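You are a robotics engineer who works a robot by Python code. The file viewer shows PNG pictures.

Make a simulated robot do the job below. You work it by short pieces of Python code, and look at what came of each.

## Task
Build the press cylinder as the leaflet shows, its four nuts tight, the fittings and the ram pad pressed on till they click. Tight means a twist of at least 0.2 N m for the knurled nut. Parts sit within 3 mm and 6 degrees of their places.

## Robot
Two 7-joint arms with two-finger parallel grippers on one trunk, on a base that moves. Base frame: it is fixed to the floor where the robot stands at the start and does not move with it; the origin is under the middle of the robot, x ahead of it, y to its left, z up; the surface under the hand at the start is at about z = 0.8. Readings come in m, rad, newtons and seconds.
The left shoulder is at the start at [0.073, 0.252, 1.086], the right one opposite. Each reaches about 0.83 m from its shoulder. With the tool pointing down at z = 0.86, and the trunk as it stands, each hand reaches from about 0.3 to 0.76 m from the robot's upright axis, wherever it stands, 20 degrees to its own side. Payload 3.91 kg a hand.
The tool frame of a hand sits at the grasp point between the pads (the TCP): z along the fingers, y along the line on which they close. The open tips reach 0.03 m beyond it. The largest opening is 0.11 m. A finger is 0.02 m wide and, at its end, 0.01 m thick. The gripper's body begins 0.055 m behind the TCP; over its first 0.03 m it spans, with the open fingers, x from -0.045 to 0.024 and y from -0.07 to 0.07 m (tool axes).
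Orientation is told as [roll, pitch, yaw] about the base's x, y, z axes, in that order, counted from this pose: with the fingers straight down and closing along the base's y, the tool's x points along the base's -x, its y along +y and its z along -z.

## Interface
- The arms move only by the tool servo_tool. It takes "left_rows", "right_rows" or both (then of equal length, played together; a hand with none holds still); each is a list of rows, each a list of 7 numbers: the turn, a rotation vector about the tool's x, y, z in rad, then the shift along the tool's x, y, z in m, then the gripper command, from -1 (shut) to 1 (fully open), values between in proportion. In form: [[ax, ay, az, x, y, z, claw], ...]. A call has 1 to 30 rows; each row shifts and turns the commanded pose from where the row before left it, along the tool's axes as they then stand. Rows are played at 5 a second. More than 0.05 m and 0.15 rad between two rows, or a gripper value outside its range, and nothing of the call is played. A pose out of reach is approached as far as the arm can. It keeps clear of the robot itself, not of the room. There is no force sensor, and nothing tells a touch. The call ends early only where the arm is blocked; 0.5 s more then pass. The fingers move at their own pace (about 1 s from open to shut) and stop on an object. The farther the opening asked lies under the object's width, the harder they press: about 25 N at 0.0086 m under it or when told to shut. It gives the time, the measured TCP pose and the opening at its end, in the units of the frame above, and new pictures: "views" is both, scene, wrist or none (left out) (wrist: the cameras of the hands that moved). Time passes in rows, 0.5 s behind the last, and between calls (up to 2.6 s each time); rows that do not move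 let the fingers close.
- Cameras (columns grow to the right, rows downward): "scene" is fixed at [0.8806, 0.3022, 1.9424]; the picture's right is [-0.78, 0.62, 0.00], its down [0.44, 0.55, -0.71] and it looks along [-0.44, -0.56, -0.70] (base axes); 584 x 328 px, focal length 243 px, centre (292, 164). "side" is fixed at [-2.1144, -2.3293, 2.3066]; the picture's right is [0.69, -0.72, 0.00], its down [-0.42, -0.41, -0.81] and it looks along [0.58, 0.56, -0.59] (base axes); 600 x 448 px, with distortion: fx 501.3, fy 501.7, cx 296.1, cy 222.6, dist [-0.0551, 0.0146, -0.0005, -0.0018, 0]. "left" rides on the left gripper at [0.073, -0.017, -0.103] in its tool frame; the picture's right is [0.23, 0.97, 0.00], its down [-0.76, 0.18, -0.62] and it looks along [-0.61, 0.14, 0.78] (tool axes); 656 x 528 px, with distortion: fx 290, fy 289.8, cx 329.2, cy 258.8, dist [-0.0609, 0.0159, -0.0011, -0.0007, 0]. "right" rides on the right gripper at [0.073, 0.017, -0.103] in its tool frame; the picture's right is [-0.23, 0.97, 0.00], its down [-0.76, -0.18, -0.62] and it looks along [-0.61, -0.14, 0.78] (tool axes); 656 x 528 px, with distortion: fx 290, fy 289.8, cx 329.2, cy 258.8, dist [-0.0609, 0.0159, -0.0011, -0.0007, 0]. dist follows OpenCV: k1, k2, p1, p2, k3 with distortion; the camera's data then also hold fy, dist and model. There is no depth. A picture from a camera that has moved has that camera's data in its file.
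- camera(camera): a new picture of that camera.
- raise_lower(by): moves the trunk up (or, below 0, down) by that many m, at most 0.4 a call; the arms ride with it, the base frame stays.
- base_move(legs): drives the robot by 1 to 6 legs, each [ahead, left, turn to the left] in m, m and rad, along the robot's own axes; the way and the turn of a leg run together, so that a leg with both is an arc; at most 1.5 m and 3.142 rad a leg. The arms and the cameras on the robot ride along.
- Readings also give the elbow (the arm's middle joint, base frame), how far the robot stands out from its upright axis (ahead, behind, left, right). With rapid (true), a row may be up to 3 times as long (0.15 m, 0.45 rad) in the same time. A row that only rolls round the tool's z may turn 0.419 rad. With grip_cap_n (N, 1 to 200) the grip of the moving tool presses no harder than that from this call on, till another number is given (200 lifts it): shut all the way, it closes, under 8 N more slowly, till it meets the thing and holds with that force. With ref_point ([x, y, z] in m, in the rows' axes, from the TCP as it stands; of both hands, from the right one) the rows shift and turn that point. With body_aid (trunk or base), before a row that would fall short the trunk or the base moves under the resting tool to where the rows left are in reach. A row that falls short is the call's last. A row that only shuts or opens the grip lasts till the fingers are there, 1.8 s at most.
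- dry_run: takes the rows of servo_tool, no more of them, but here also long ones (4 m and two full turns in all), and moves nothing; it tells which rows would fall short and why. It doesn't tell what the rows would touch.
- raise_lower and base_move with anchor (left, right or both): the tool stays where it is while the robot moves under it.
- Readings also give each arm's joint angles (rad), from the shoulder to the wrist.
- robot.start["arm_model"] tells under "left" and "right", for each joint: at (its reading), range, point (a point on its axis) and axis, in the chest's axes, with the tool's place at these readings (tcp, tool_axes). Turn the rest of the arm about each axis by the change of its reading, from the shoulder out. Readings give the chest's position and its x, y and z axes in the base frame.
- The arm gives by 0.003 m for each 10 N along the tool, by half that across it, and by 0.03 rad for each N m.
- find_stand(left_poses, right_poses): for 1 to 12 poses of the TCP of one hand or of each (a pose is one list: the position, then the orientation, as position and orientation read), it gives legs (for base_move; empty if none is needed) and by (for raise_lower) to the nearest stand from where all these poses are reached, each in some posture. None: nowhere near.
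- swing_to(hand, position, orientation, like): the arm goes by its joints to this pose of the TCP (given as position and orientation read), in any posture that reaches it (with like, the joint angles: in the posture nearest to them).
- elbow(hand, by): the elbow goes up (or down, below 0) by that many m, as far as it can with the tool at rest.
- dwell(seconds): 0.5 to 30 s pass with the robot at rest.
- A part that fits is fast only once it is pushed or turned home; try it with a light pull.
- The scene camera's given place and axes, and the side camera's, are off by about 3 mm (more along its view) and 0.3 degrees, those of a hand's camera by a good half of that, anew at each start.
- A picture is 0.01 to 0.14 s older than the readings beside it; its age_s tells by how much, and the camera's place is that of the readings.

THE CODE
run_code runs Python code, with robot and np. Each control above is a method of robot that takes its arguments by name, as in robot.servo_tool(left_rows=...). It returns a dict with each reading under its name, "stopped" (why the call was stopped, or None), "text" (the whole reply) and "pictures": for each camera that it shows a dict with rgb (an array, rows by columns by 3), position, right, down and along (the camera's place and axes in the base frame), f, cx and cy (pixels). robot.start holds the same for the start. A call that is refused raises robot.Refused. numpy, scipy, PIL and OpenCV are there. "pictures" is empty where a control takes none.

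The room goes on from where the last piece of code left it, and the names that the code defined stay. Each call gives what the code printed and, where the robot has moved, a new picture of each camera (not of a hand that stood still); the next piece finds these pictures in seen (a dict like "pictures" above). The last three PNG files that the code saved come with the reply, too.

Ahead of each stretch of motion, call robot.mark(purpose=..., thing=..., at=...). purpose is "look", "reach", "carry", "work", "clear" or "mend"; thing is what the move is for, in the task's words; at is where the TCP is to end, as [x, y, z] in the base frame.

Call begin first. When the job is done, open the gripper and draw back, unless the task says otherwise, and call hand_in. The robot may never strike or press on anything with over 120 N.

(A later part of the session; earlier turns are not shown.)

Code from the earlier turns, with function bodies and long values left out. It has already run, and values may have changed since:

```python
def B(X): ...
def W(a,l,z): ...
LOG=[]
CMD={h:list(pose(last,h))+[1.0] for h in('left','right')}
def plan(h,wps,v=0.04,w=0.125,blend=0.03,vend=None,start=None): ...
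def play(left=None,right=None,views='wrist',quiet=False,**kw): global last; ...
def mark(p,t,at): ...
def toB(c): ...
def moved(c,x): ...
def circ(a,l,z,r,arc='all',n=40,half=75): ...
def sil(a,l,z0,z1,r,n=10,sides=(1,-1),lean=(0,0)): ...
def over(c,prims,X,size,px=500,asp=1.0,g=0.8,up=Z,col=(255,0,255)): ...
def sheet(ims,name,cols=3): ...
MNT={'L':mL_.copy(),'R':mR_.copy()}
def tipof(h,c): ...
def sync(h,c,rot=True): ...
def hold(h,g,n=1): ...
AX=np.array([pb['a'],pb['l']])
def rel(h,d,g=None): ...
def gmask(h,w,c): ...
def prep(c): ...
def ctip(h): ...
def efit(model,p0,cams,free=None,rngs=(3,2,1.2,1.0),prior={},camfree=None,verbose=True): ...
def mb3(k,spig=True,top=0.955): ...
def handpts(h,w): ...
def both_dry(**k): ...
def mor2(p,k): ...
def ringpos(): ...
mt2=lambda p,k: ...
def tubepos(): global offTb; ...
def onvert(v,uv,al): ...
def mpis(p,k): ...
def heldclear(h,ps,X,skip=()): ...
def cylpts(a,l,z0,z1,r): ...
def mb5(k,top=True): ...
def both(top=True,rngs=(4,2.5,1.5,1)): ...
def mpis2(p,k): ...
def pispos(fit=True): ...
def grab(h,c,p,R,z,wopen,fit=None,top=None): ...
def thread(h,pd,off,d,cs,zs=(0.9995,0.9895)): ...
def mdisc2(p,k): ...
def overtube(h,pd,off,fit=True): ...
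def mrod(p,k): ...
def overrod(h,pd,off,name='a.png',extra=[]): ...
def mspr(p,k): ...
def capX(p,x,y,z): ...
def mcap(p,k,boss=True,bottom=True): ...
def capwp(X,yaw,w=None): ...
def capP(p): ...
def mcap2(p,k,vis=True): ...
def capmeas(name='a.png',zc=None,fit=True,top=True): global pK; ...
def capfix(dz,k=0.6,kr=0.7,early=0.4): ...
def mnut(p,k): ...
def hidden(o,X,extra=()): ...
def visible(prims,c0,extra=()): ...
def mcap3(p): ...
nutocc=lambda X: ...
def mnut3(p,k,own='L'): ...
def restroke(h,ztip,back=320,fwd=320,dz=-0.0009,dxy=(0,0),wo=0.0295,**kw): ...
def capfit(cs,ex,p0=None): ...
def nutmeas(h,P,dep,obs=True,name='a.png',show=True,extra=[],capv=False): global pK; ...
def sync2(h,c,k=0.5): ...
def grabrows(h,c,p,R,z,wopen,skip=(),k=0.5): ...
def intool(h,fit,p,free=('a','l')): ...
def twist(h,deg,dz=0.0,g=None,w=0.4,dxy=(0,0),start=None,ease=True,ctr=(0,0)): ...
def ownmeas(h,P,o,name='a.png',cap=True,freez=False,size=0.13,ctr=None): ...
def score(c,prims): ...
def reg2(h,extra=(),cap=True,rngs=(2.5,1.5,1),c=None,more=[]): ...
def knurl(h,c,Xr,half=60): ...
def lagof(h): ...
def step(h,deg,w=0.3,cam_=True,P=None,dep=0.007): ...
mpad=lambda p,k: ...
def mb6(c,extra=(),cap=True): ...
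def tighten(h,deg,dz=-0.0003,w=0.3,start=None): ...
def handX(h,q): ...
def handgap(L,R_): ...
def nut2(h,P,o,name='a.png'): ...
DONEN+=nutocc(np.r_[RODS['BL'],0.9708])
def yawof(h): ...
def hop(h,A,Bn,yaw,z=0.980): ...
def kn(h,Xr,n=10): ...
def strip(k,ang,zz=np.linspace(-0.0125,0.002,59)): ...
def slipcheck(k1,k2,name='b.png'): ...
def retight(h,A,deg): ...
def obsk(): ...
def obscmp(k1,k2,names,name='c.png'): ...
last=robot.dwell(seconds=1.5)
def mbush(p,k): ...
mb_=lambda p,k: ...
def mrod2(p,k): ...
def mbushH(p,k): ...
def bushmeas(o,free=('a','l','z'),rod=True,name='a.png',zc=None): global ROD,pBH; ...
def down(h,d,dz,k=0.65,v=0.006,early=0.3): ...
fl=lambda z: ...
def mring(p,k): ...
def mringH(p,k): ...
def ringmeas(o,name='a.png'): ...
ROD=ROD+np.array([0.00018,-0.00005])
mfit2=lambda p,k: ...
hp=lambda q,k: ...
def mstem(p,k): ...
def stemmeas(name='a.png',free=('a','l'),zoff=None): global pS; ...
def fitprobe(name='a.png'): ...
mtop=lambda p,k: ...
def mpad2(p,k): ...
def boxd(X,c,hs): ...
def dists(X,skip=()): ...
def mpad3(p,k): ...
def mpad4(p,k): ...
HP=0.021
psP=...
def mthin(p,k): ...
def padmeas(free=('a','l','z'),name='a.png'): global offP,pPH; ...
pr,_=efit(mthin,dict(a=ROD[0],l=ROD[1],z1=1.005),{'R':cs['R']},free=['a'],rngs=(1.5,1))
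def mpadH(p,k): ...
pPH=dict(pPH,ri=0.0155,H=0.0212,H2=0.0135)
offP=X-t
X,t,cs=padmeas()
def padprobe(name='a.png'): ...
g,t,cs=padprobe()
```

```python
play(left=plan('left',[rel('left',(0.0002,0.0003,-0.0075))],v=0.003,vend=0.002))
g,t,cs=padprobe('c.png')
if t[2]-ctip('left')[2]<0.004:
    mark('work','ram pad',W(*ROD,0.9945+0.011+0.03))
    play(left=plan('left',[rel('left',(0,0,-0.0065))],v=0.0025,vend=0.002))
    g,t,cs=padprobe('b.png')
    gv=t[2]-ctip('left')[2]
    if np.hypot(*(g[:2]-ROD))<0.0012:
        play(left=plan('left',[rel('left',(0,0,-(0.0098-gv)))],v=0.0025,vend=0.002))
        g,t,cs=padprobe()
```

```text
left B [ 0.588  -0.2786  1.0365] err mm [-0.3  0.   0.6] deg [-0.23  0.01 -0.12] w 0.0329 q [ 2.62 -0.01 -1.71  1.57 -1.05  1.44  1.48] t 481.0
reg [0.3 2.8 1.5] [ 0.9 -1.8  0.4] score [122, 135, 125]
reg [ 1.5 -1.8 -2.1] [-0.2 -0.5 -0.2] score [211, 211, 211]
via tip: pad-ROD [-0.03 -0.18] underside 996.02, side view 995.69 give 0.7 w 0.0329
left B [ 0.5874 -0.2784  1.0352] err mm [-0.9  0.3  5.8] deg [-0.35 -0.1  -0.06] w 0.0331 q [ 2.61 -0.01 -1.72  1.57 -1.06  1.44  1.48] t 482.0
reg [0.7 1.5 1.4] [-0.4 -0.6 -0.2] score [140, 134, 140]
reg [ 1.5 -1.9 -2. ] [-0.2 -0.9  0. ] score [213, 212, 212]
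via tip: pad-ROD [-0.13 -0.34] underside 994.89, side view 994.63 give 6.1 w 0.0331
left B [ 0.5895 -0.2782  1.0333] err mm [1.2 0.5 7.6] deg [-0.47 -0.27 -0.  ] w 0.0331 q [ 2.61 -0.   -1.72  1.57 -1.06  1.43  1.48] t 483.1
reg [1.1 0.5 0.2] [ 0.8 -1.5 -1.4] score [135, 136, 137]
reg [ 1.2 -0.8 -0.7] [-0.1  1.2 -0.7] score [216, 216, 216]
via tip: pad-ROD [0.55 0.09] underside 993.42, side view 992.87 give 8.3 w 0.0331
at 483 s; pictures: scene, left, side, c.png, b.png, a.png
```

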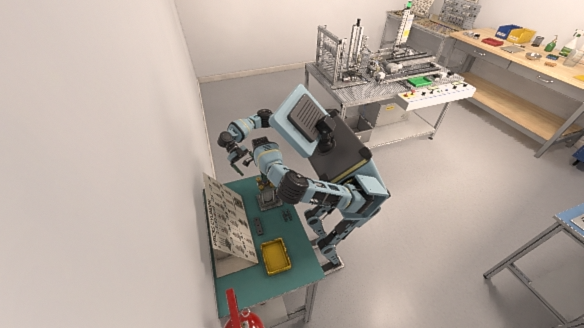

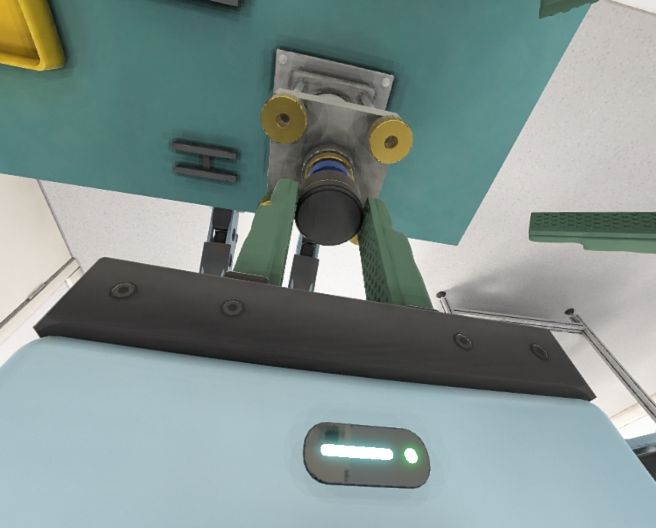

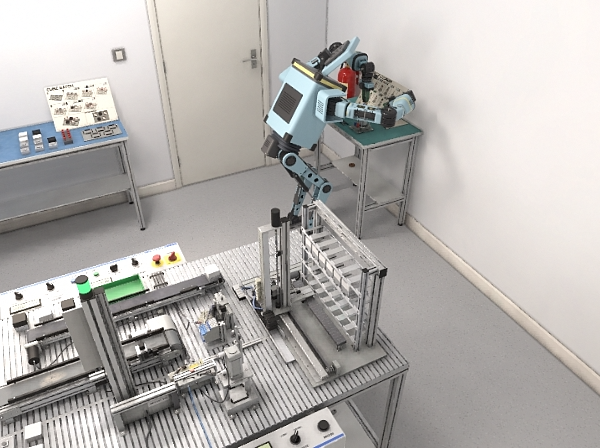

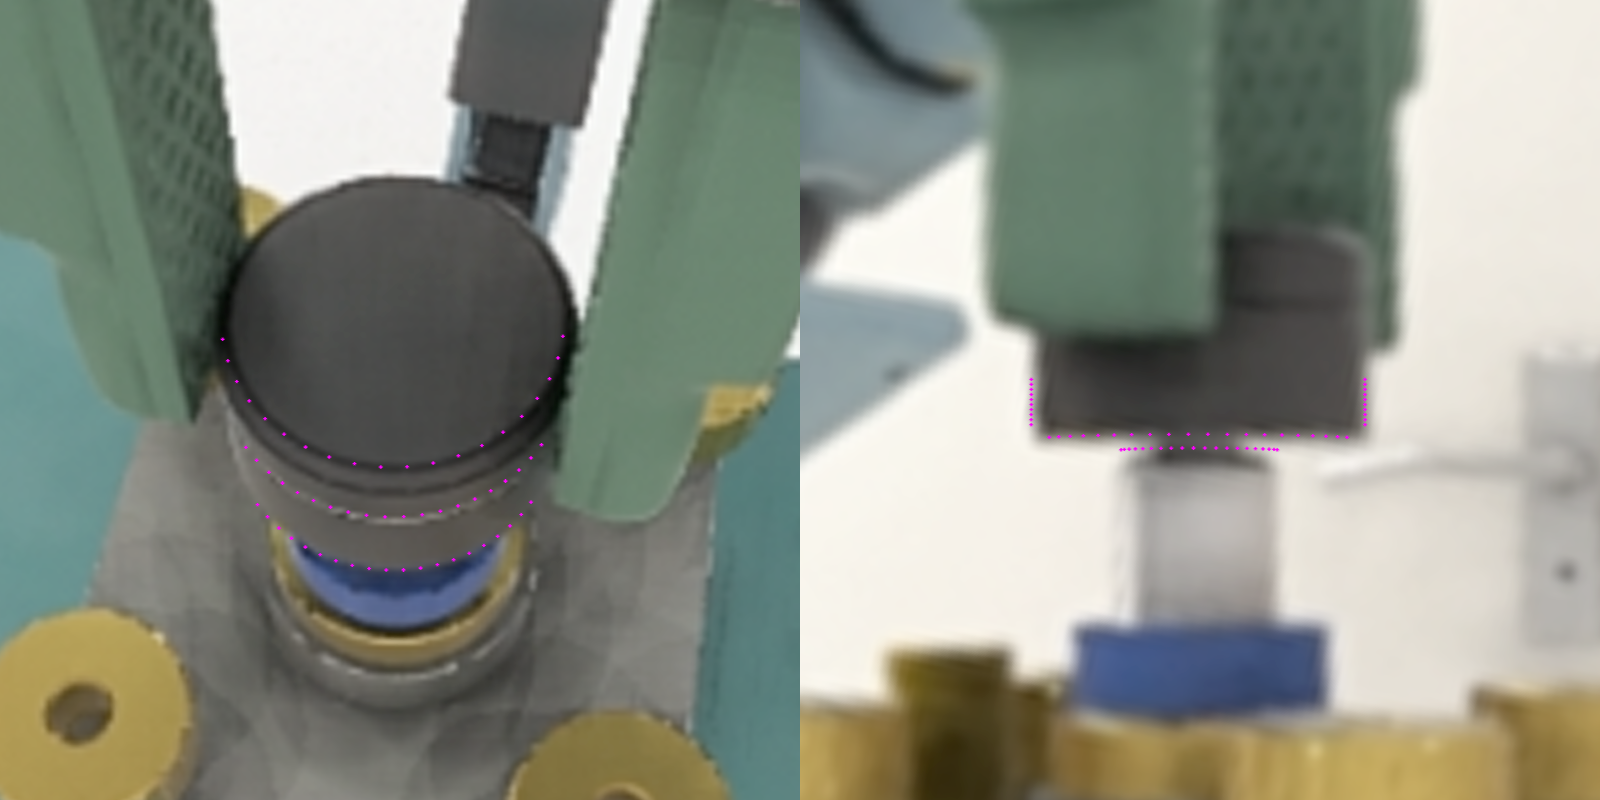

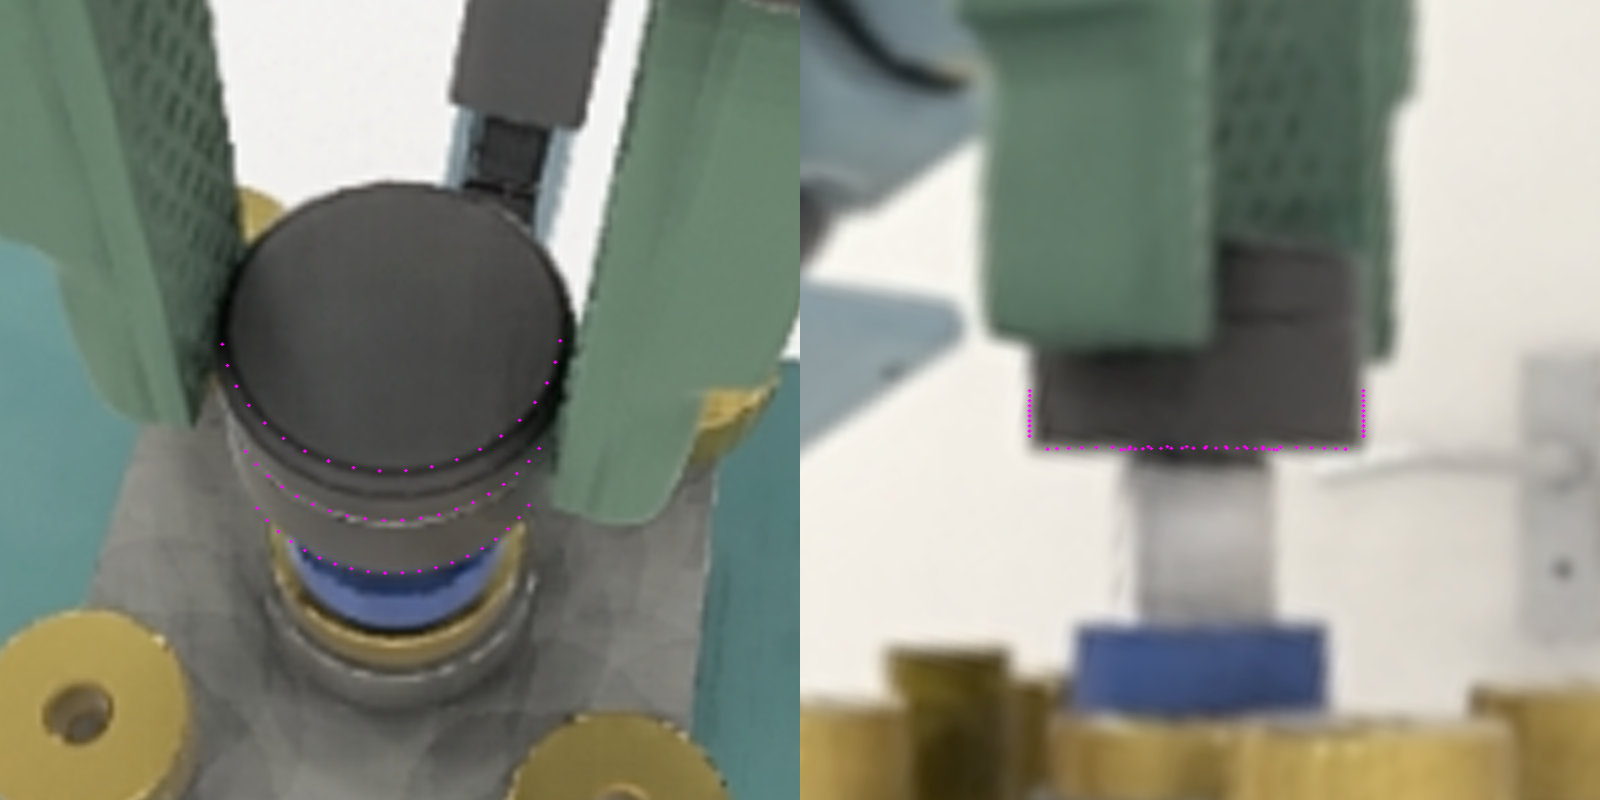

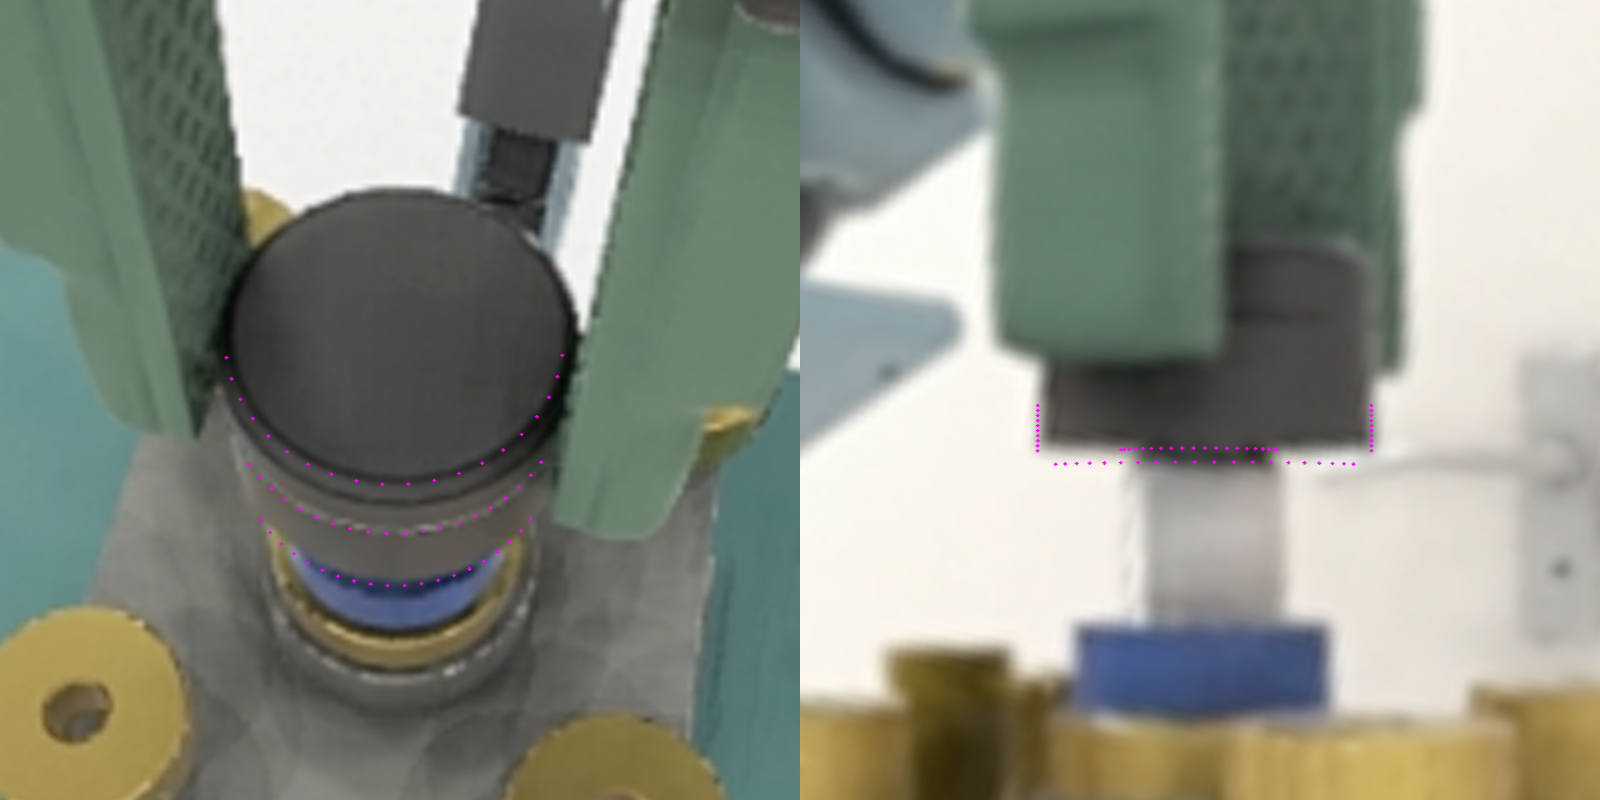

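```python
g,t,cs=padprobe('a.png')
print(g,t)
sheet([over(cs['R'],[],(ROD[0],ROD[1],0.995),0.05,900),over(cs['L'],[],(ROD[0],ROD[1],0.995),0.06,900)],'b.png',2)
```

```text
reg [1.1 0.5 0.2] [ 0.8 -1.6 -1.4] score [135, 136, 137]
reg [ 1.2 -0.7 -0.7] [-0.3  1.3 -0.6] score [215, 215, 214]
via tip: pad-ROD [0.53 0.09] underside 993.40, side view 992.85 give 8.3 w 0.0331
[ 0.5887 -0.2779  0.9934] [ 0.5895 -0.2777  1.0044]
at 483 s; pictures: a.png, b.png
```

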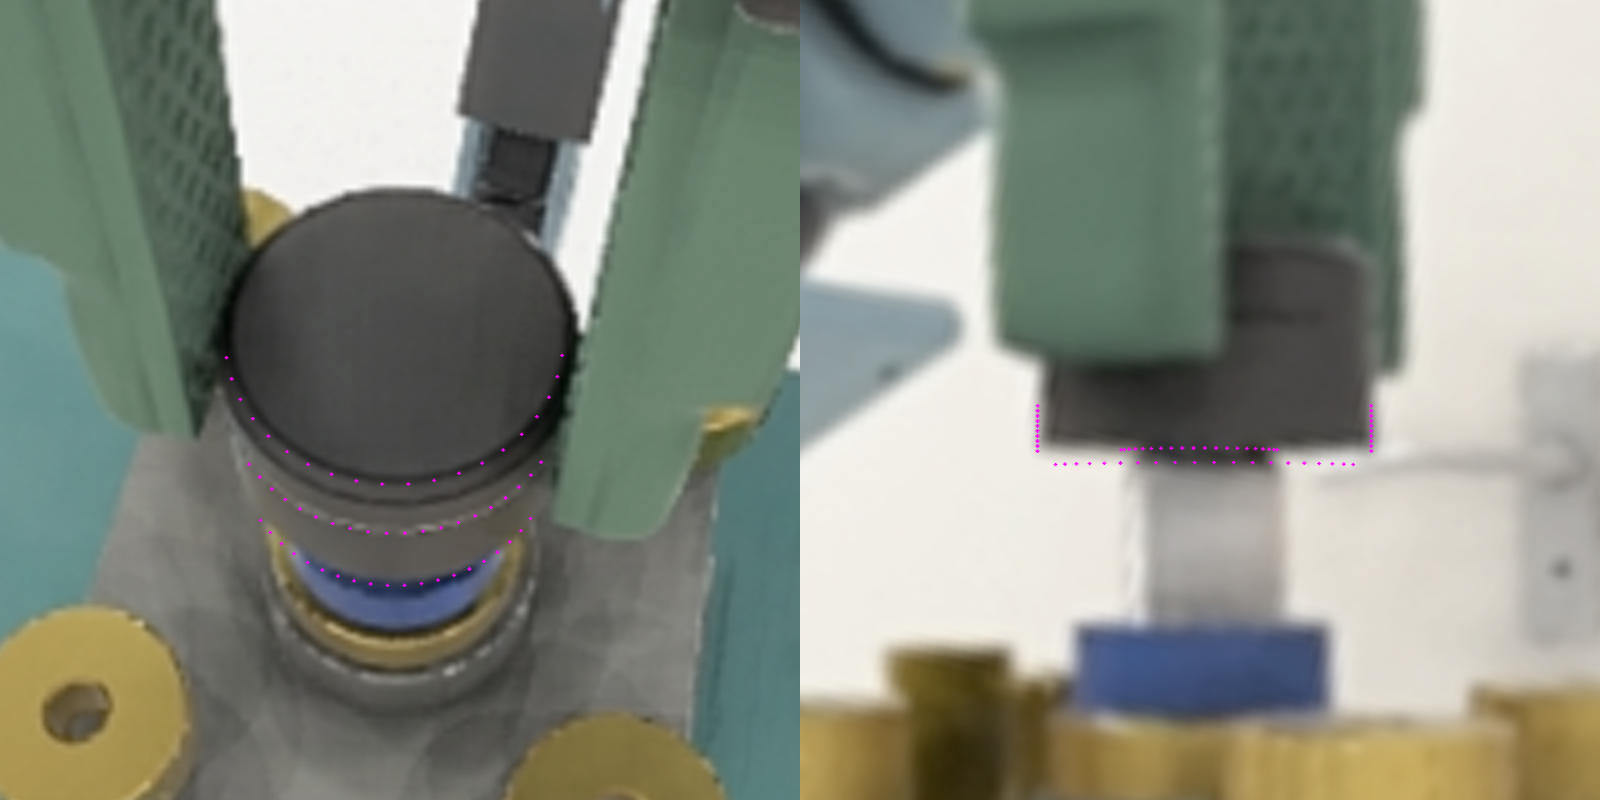

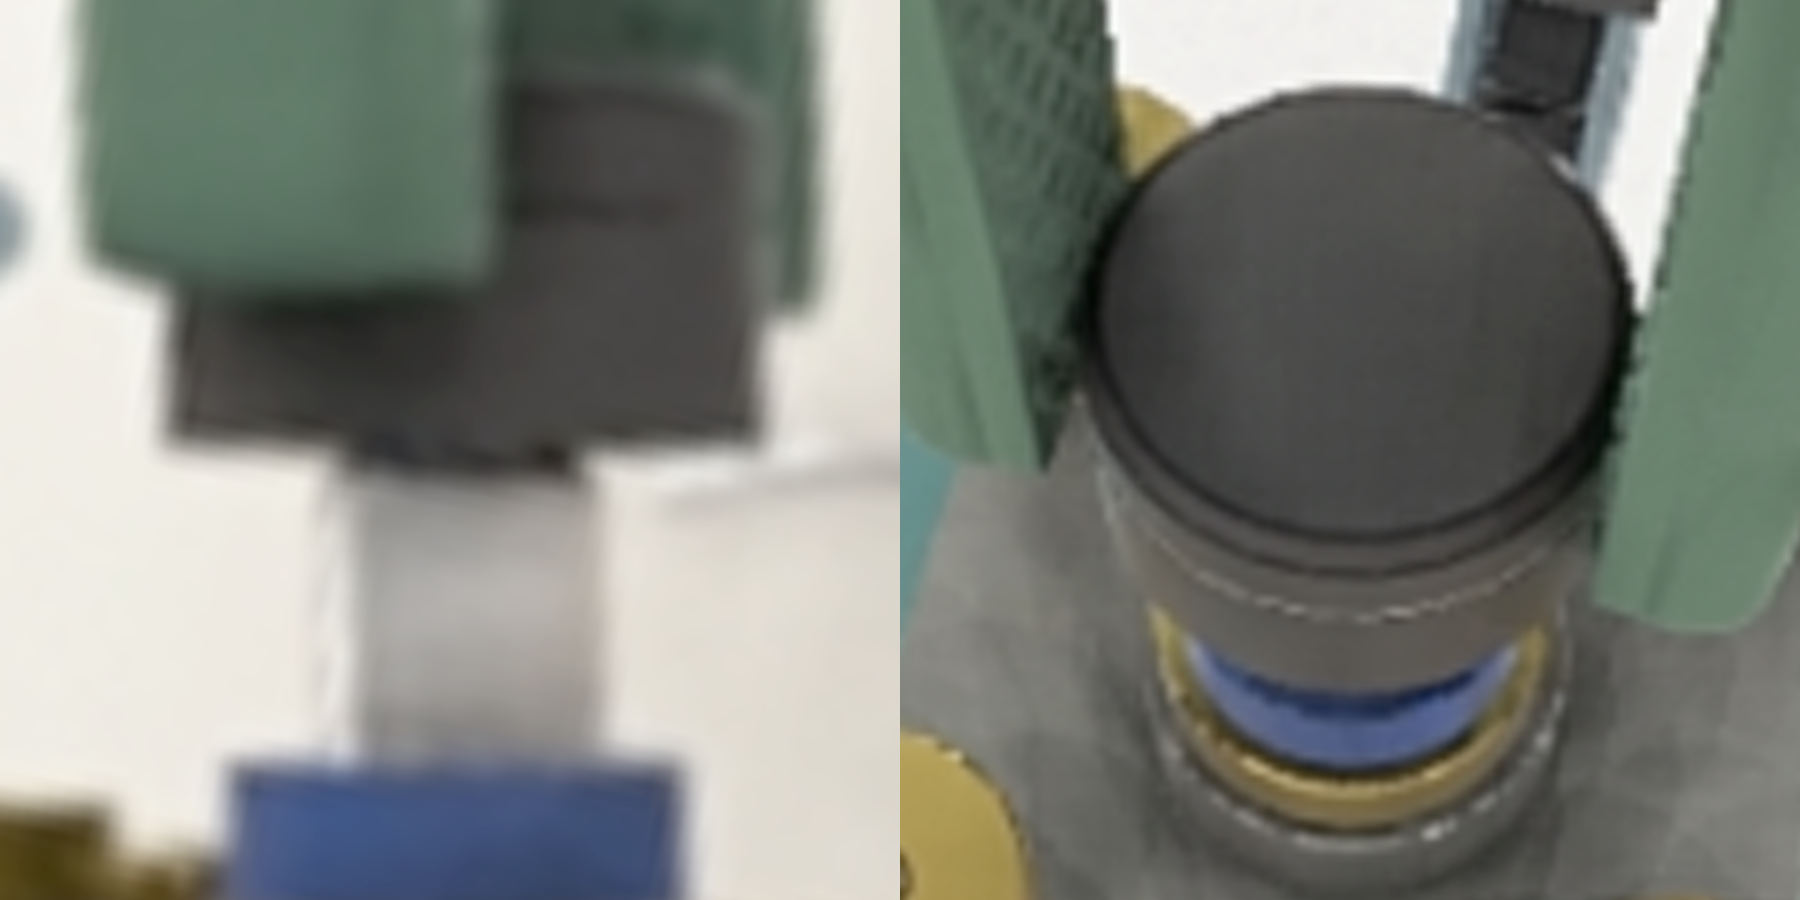

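```python
mark('work','ram pad',B(CMD['left'][0]) if False else CMD['left'][0]+np.array([0,0,0.0143]))
play(left=plan('left',[rel('left',(0,0,0.0083))],v=0.005),views='none')
r=play(left=hold('left',-1.0,2)+plan('left',[rel('left',(0,0,0.006))],v=0.0025,vend=0.002),grip_cap_n=2)
g,t,cs=padprobe('a.png')
print(g,t)
sheet([over(cs['R'],[],(ROD[0],ROD[1],0.995),0.05,900),over(cs['L'],[],(ROD[0],ROD[1],0.995),0.06,900)],'b.png',2)
```

```text
left B [ 0.5895 -0.2784  1.0335] err mm [ 1.2  0.2 -0.5] deg [-0.29  0.01 -0.  ] w 0.0329 q [ 2.61 -0.01 -1.72  1.57 -1.06  1.44  1.48] t 484.0
left B [ 0.5889 -0.2788  1.0393] err mm [ 0.6 -0.2 -0.7] deg [-0.29  0.01 -0.  ] w 0.0338 q [ 2.62 -0.01 -1.71  1.56 -1.05  1.45  1.47] t 485.4
reg [-0.6  0.6  0.6] [-0.1 -2.8 -1.4] score [139, 135, 137]
reg [ 2.  -0.4 -0.6] [ 0.7 -0.  -1. ] score [209, 209, 209]
via tip: pad-ROD [ 0.73 -0.07] underside 998.53, side view 998.05 give -0.9 w 0.0338
[ 0.5889 -0.2781  0.9985] [ 0.5897 -0.2778  1.0096]
at 485 s; pictures: scene, left, side, a.png, b.png
```

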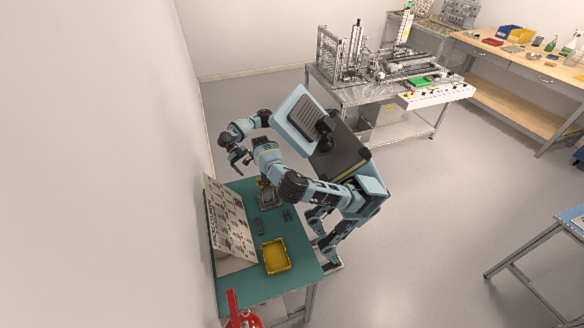

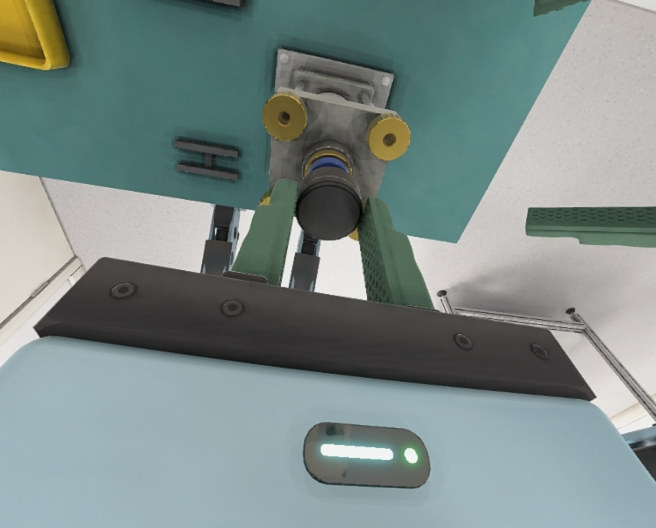

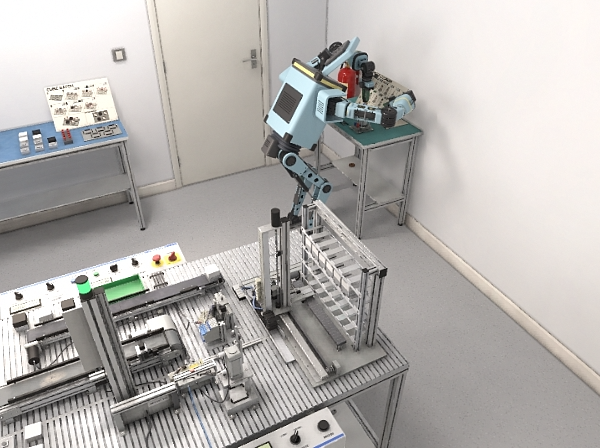

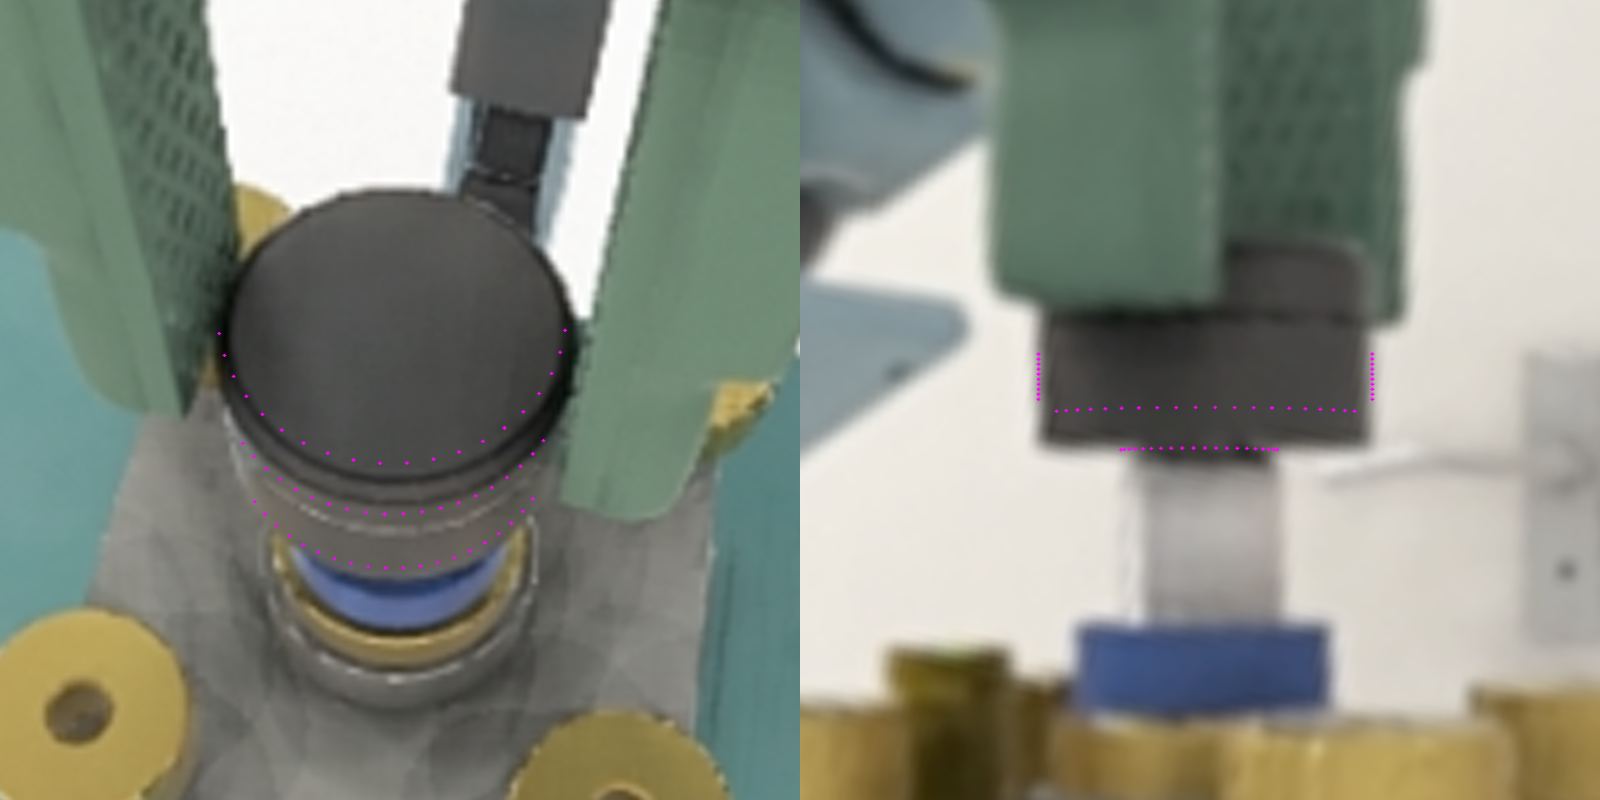

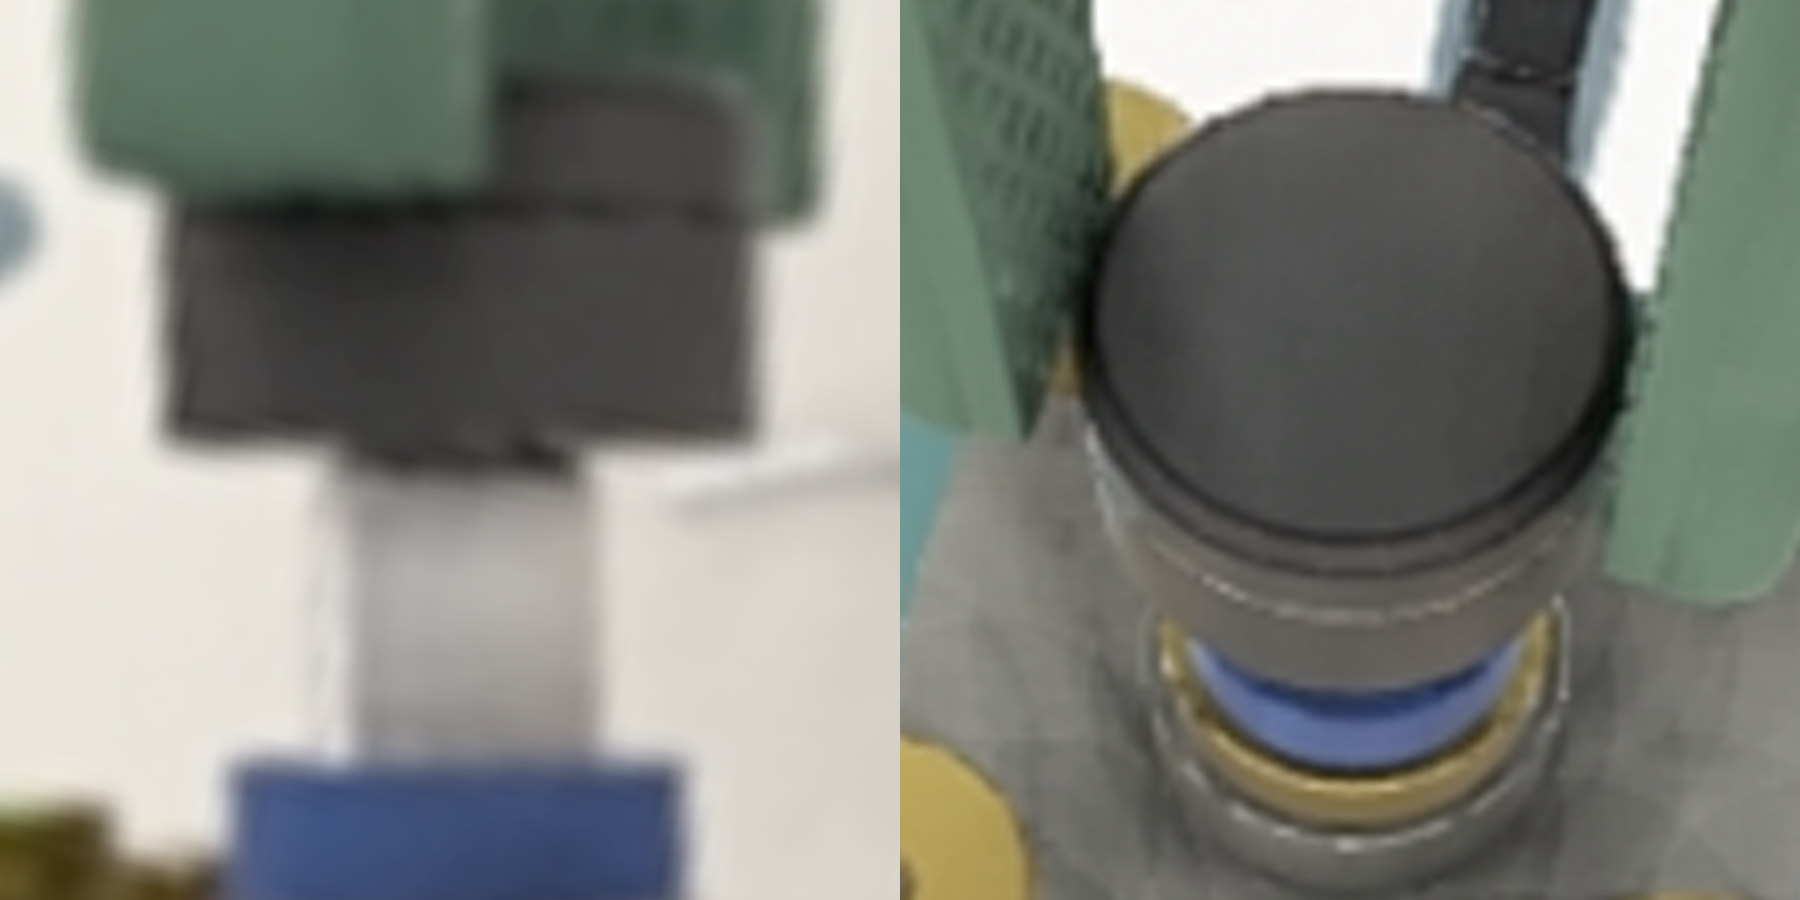

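```python
for i in range(len(LOG)-22,len(LOG)):
    c,r=LOG[i]
    print(i,r['t'],list(r['pictures'].keys()),'L',np.round(B(np.array(r['left_position'])),4),'errz %.1f'%((r['left_position'][2]-c['left'][0][2])*1e3),r['left_grip_width'],'R',np.round(B(np.array(r['right_position'])),4))
```

```text
215 451.7 ['left'] L [ 0.6799 -0.1682  0.8852] errz -0.9 0.0269 R [ 0.6522 -0.4044  0.9935]
216 453.4 ['left'] L [ 0.6772 -0.1694  0.8567] errz -1.5 0.0125 R [ 0.6522 -0.4044  0.9936]
217 457.2 ['left'] L [ 0.5599 -0.2783  1.0054] errz -1.3 0.0125 R [ 0.6522 -0.4044  0.9936]
218 457.7 ['left'] L [ 0.5577 -0.2781  1.0051] errz -1.6 0.0125 R [ 0.6522 -0.4045  0.9935]
219 458.7 ['left'] L [ 0.5579 -0.2784  1.0022] errz 0.0 0.0125 R [ 0.6519 -0.4044  0.9937]
220 459.6 ['left'] L [ 0.5583 -0.2782  1.0014] errz -1.4 0.0125 R [ 0.6522 -0.4044  0.9936]
221 460.9 ['left'] L [ 0.5577 -0.2774  0.9968] errz -1.0 0.0125 R [ 0.6522 -0.4045  0.9936]
222 461.9 ['left'] L [ 0.558  -0.2784  0.9951] errz 4.8 0.0125 R [ 0.653  -0.4047  0.9941]
223 462.6 ['left'] L [ 0.558  -0.2784  0.9951] errz 9.3 0.0126 R [ 0.6504 -0.4047  0.9946]
224 463.6 [] L [ 0.5581 -0.2784  0.9951] errz -0.5 0.0125 R [ 0.6508 -0.4036  0.9934]
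225 465.2 ['left'] L [ 0.5589 -0.2787  1.0031] errz 0.0 0.0137 R [ 0.6505 -0.4035  0.9936]
226 467.1 [] L [ 0.5576 -0.279   1.0518] errz -1.2 0.0274 R [ 0.6503 -0.4034  0.9935]
227 472.9 ['left'] L [ 0.6875 -0.2652  0.8722] errz -1.8 0.0443 R [ 0.6504 -0.4034  0.9936]
228 474.6 ['left'] L [ 0.684  -0.2631  0.8384] errz -2.5 0.0327 R [ 0.6503 -0.4034  0.9935]
229 477.6 ['left'] L [ 0.5873 -0.2794  1.0533] errz 1.1 0.0329 R [ 0.6503 -0.4034  0.9936]
230 478.7 ['left'] L [ 0.5881 -0.2787  1.0479] errz -0.5 0.0329 R [ 0.6505 -0.4035  0.9935]
231 479.8 ['left'] L [ 0.5878 -0.2791  1.0453] errz 1.9 0.0329 R [ 0.6503 -0.4034  0.9936]
232 481.0 ['left'] L [ 0.588  -0.2786  1.0365] errz 0.6 0.0329 R [ 0.6503 -0.4035  0.9936]
233 482.0 ['left'] L [ 0.5874 -0.2784  1.0352] errz 5.8 0.0331 R [ 0.6516 -0.4045  0.9938]
234 483.1 ['left'] L [ 0.5895 -0.2782  1.0333] errz 7.6 0.0331 R [ 0.6514 -0.4046  0.9939]
235 484.0 [] L [ 0.5895 -0.2784  1.0335] errz -0.5 0.0329 R [ 0.6521 -0.4055  0.9937]
236 485.4 ['left'] L [ 0.5889 -0.2788  1.0393] errz -0.7 0.0338 R [ 0.652  -0.4055  0.9936]
at 485 s; pictures: none, as the robot has not moved
```

```python
print(np.round(B(np.array(LOG[160][1]['right_position'])),4))
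old=LOG[160][1]['pictures']['right']
co=moved(toB(old),MNT['R']);co['mask']=gmask('right',0.109,co);prep(co)
try:
    co2=reg2('right',(),c=co)
except Exception as e:
    print(e);co2=co
pr=[circ(*ROD,0.995,0.008,'near'),circ(*ROD,1.005,0.005,'near')]
sheet([over(co2,pr,(ROD[0],ROD[1],0.99),0.07,900),over(cs['R'],pr,(ROD[0],ROD[1],0.99),0.07,900)],'b.png',2)
```

```text
[ 0.6528 -0.4034  0.9934]
reg [ 1.3  0.6 -0.9] [-0.2  0.2 -0.2] score [204, 204, 204]
at 485 s; pictures: b.png
```

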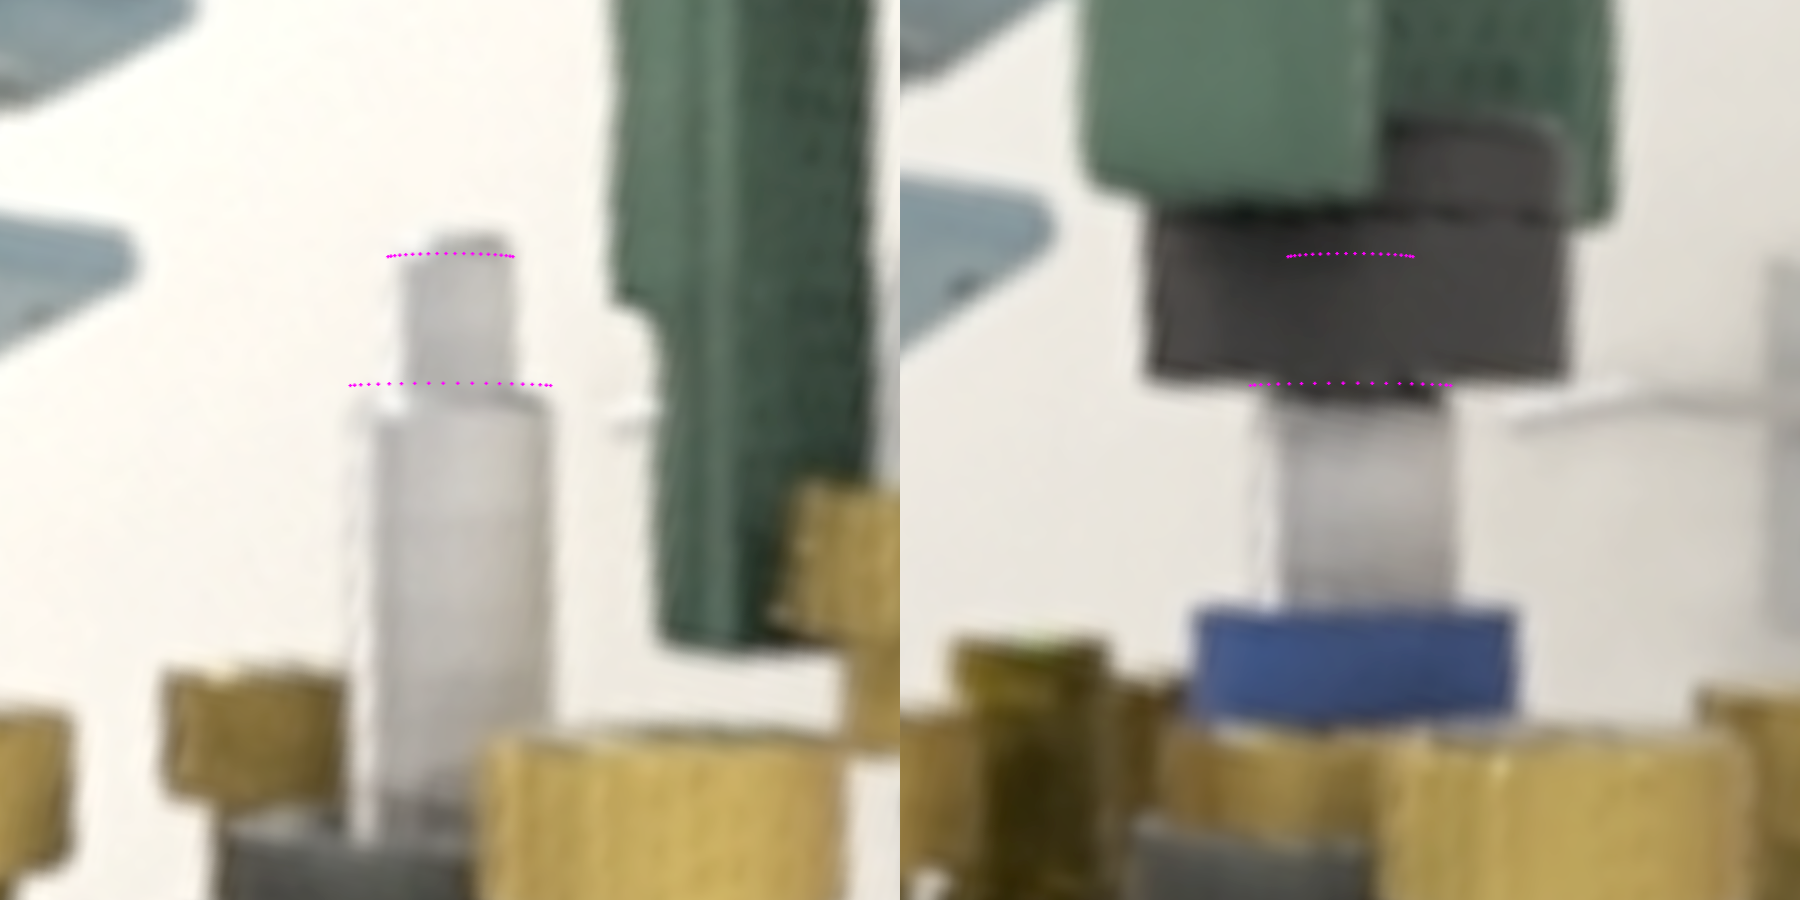

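```python
for i in range(0,50):
    c,r=LOG[i]
    pl=B(np.array(r['left_position']));pr_=B(np.array(r['right_position']))
    el=B(np.array(r['left_position'])-c['left'][0])*1e3;er=B(np.array(r['right_position'])-c['right'][0])*1e3
    print(i,r['t'],'L',np.round(pl,4),np.round(el,1),r['left_grip_width'],'R',np.round(pr_,4),np.round(er,1),r['right_grip_width'])
```

```text
0 5.0 L [ 0.7195 -0.1302  1.0993] [-0.5 -0.2 -0.7] 0.1099 R [ 0.4887 -0.5806  1.1612] [-0.2  0.3  0.3] 0.1102
1 12.1 L [ 0.654  -0.1024  0.9105] [ 1.  -2.4 -0.5] 0.0279 R [ 0.519  -0.4553  0.9649] [-1.  -0.3 -0.1] 0.1102
2 13.3 L [ 0.6657 -0.0983  0.86  ] [ 1.2 -2.8 -1.1] 0.0279 R [ 0.5202 -0.4554  0.9652] [ 0.2 -0.4  0.2] 0.1102
3 14.7 L [ 0.6651 -0.0966  0.8474] [ 1.6 -2.   0.1] 0.0129 R [ 0.5199 -0.4555  0.9651] [-0.1 -0.5  0.1] 0.1102
4 17.5 L [ 0.5201 -0.2606  0.8824] [-0.  -2.4 -1.2] 0.0128 R [ 0.5201 -0.4554  0.965 ] [ 0.1 -0.4  0. ] 0.1102
5 18.6 L [ 0.52   -0.2597  0.8714] [-0.3 -1.3  1.3] 0.0128 R [ 0.5201 -0.4554  0.9651] [ 0.1 -0.4  0.1] 0.1102
6 19.8 L [ 0.5182 -0.2604  0.8639] [-2.1 -2.   6.3] 0.0125 R [ 0.5186 -0.4549  0.9642] [-1.4  0.1 -0.8] 0.1102
7 21.1 L [ 0.5211 -0.2605  0.8681] [ 0.8 -2.   0.3] 0.0126 R [ 0.5205 -0.4545  0.9641] [ 0.5  0.5 -0.9] 0.1102
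8 23.0 L [ 0.5177 -0.2602  0.8717] [-2.6 -1.7 10.2] 0.0129 R [ 0.5187 -0.4556  0.9657] [-1.3 -0.6  0.7] 0.1102
9 23.9 L [ 0.5157 -0.261   0.8688] [-4.6 -2.5 11.3] 0.0129 R [ 0.5184 -0.4556  0.966 ] [-1.6 -0.6  1. ] 0.1102
10 24.9 L [ 0.5115 -0.2607  0.8665] [-8.8 -2.2 13. ] 0.0129 R [ 0.5172 -0.455   0.9661] [-2.8  0.   1.1] 0.1102
11 26.4 L [ 0.5129 -0.262   0.8825] [-0.8 -3.3  0.5] 0.0123 R [ 0.5193 -0.4563  0.9662] [-0.7 -1.3  1.2] 0.1102
12 29.0 L [ 0.5031 -0.2613  0.8636] [-3.7 -3.4  1.1] 0.013 R [ 0.5194 -0.454   0.965 ] [-0.6  1.   0. ] 0.1102
13 31.0 L [ 0.5208 -0.2599  0.8787] [-0.3 -2.   1.2] 0.0128 R [ 0.5196 -0.4567  0.9644] [-0.4 -1.7 -0.6] 0.1102
14 31.8 L [ 0.5205 -0.2605  0.8739] [ 0.8 -2.3 -0.6] 0.0128 R [ 0.5196 -0.4567  0.9643] [-0.4 -1.7 -0.7] 0.1102
15 33.3 L [ 0.5218 -0.2595  0.871 ] [ 2.2 -1.7 -0.5] 0.0128 R [ 0.5196 -0.4569  0.9643] [-0.4 -1.9 -0.7] 0.1102
16 34.5 L [ 0.5208 -0.2605  0.8644] [ 1.2 -2.7  1.2] 0.0128 R [ 0.5196 -0.4571  0.9642] [-0.4 -2.1 -0.8] 0.1102
17 35.2 L [ 0.5212 -0.2612  0.8644] [ 1.6 -3.4  5.7] 0.0128 R [ 0.5195 -0.4569  0.9643] [-0.5 -1.9 -0.7] 0.1102
18 36.0 L [ 0.521  -0.2613  0.8643] [ 1.5 -3.5  9.6] 0.0127 R [ 0.5196 -0.4546  0.9658] [-0.4  0.4  0.8] 0.1102
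19 36.8 L [ 0.5213 -0.2613  0.8644] [ 1.7 -3.5  0.9] 0.0127 R [ 0.5199 -0.4553  0.965 ] [-0.1 -0.3  0. ] 0.1102
20 38.1 L [ 0.5194 -0.2601  0.867 ] [-0.2 -2.3 -2.2] 0.0137 R [ 0.5202 -0.4555  0.9651] [ 0.2 -0.5  0.1] 0.1102
21 39.3 L [ 0.519  -0.2592  0.8671] [-0.6 -1.4 -2.1] 0.0254 R [ 0.5201 -0.4551  0.965 ] [ 0.1 -0.1  0. ] 0.1102
22 42.0 L [ 0.6642 -0.1327  0.8707] [-0.9 -1.4 -2. ] 0.0254 R [ 0.5201 -0.455   0.965 ] [0.1 0.  0. ] 0.1102
23 43.5 L [ 0.6651 -0.133   0.8492] [-0.6 -1.1 -1.6] 0.0128 R [ 0.5201 -0.455   0.965 ] [0.1 0.  0. ] 0.1102
24 46.7 L [ 0.5218 -0.2971  0.8836] [-0.7 -2.6 -1.9] 0.0127 R [ 0.5201 -0.4551  0.965 ] [ 0.1 -0.1  0. ] 0.1102
25 47.7 L [ 0.52   -0.296   0.8796] [-1.  -1.5 -0.4] 0.0127 R [ 0.5201 -0.455   0.965 ] [0.1 0.  0. ] 0.1102
26 48.8 L [ 0.52   -0.2974  0.8746] [-1.5 -2.8  0.1] 0.0127 R [ 0.52   -0.4549  0.9651] [-0.   0.1  0.1] 0.1102
27 49.9 L [ 0.5218 -0.2961  0.8695] [ 0.3 -1.6  4.1] 0.0127 R [ 0.5198 -0.4549  0.9651] [-0.2  0.1  0.1] 0.1102
28 50.9 L [ 0.5212 -0.2958  0.8664] [-0.3 -1.3  8.5] 0.0127 R [ 0.519  -0.4541  0.9653] [-1.   0.9  0.3] 0.1102
29 51.7 L [ 0.5216 -0.2959  0.8666] [ 0.1 -1.4  0.4] 0.0127 R [ 0.5199 -0.4574  0.9655] [-0.1 -2.4  0.5] 0.1102
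30 53.1 L [ 0.5224 -0.2966  0.872 ] [ 0.9 -2.   0.8] 0.0137 R [ 0.52   -0.4573  0.9656] [ 0.  -2.3  0.6] 0.1102
31 53.7 L [ 0.5224 -0.2968  0.8724] [ 1.  -2.2  1.2] 0.0238 R [ 0.52   -0.4572  0.9656] [-0.  -2.2  0.6] 0.1102
32 56.6 L [ 0.6112 -0.1305  0.9483] [ 1.  -1.3 -0.5] 0.1098 R [ 0.52   -0.4573  0.9655] [ 0.  -2.3  0.5] 0.1102
33 59.4 L [ 0.611  -0.1306  0.9482] [ 0.7 -1.4 -0.6] 0.1098 R [ 0.7863 -0.4214  0.8716] [ 1.8 -0.3  1.4] 0.0467
34 61.3 L [ 0.611  -0.1306  0.9483] [ 0.7 -1.4 -0.5] 0.1098 R [ 0.7839 -0.4153  0.833 ] [ 0.5 -0.1  0.8] 0.0308
35 65.0 L [ 0.611  -0.1302  0.9483] [ 0.7 -1.1 -0.5] 0.1098 R [ 0.588  -0.2802  0.9249] [ 1.7 -0.5  0.9] 0.0307
36 66.6 L [ 0.611  -0.1302  0.9483] [ 0.7 -1.1 -0.5] 0.1098 R [ 0.5861 -0.279   0.9006] [-0.7  0.2 -1. ] 0.0307
37 67.9 L [ 0.611  -0.1302  0.9482] [ 0.7 -1.1 -0.6] 0.1098 R [ 0.5871 -0.2804  0.8823] [-0.8 -0.7  0.1] 0.0307
38 69.0 L [ 0.611  -0.1304  0.9483] [ 0.8 -1.3 -0.5] 0.1098 R [ 0.5876 -0.2783  0.8754] [-0.4  0.6  1.7] 0.0307
39 69.6 L [ 0.6108 -0.1302  0.9484] [ 0.6 -1.1 -0.4] 0.1098 R [ 0.5865 -0.2772  0.8752] [-1.4  1.7  1.5] 0.0404
40 72.7 L [0.5213 0.0052 0.8648] [0.  0.2 0.3] 0.0786 R [ 0.5801 -0.4141  0.9722] [-0.4 -1.7 -0.8] 0.1099
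41 75.2 L [0.5239 0.0041 0.83  ] [-0.4 -2.2  0.2] 0.0582 R [ 0.5799 -0.4141  0.9722] [-0.6 -1.7 -0.8] 0.1099
42 78.8 L [ 0.5901 -0.2801  0.9154] [-0.6 -4.2 -1.9] 0.0582 R [ 0.58   -0.414   0.9723] [-0.4 -1.6 -0.7] 0.1099
43 80.6 L [ 0.589  -0.2772  0.8756] [-0.4 -1.7 -0.7] 0.0582 R [ 0.58   -0.414   0.9725] [-0.5 -1.7 -0.5] 0.1099
44 82.0 L [ 0.5888 -0.2785  0.8671] [-0.4 -2.1 -0.7] 0.0582 R [ 0.5799 -0.4139  0.9724] [-0.6 -1.6 -0.6] 0.1099
45 83.4 L [ 0.5892 -0.2782  0.8608] [ 0.  -2.1 -0.2] 0.068 R [ 0.5799 -0.4139  0.9725] [-0.6 -1.6 -0.5] 0.1099
46 86.9 L [ 0.6091 -0.1304  0.9472] [-0.4 -1.3 -1.5] 0.1081 R [ 0.6752 -0.4207  0.9292] [ 1.8  1.4 -0.2] 0.0749
47 89.3 L [ 0.6091 -0.1305  0.9474] [-0.4 -1.4 -1.3] 0.1081 R [ 0.6724 -0.4251  0.8847] [ 0.4  1.1 -1. ] 0.0549
48 92.6 L [ 0.6093 -0.1306  0.9472] [-0.3 -1.5 -1.5] 0.1081 R [ 0.5893 -0.2804  0.9428] [ 1.2 -0.1  0.1] 0.0549
49 93.9 L [ 0.6092 -0.1306  0.9474] [-0.4 -1.5 -1.3] 0.1081 R [ 0.5862 -0.2778  0.9285] [-1.1  0.6 -1.7] 0.0549
at 485 s; pictures: none, as the robot has not moved
```

```python
mark('work','ram pad',CMD['left'][0]+np.array([0,0,0.003]))
r=play(left=hold('left',-1.0,2)+plan('left',[rel('left',(0,0,0.0032))],v=0.002,vend=0.002),grip_cap_n=4)
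g,t,cs=padprobe('a.png')
print(g,t)
sheet([over(cs['R'],pr,(ROD[0],ROD[1],0.99),0.07,900),over(cs['L'],[],(ROD[0],ROD[1],0.995),0.06,900)],'b.png',2)
```

```text
left B [ 0.5889 -0.2797  1.0429] err mm [ 0.6 -1.  -0.3] deg [-0.29  0.01 -0.  ] w 0.0336 q [ 2.62 -0.   -1.7   1.56 -1.05  1.45  1.47] t 486.7
reg [1.2 1.5 2.1] [ 1.  -0.8 -0.2] score [135, 138, 137]
reg [ 1.9 -0.4 -0.4] [ 0.4  0.1 -1.3] score [209, 209, 209]
via tip: pad-ROD [0.31 0.88] underside 1002.59, side view 1003.19 give -0.0 w 0.0336
[ 0.5885 -0.2771  1.0026] [ 0.5893 -0.2769  1.0136]
at 487 s; pictures: scene, left, side, a.png, b.png
```

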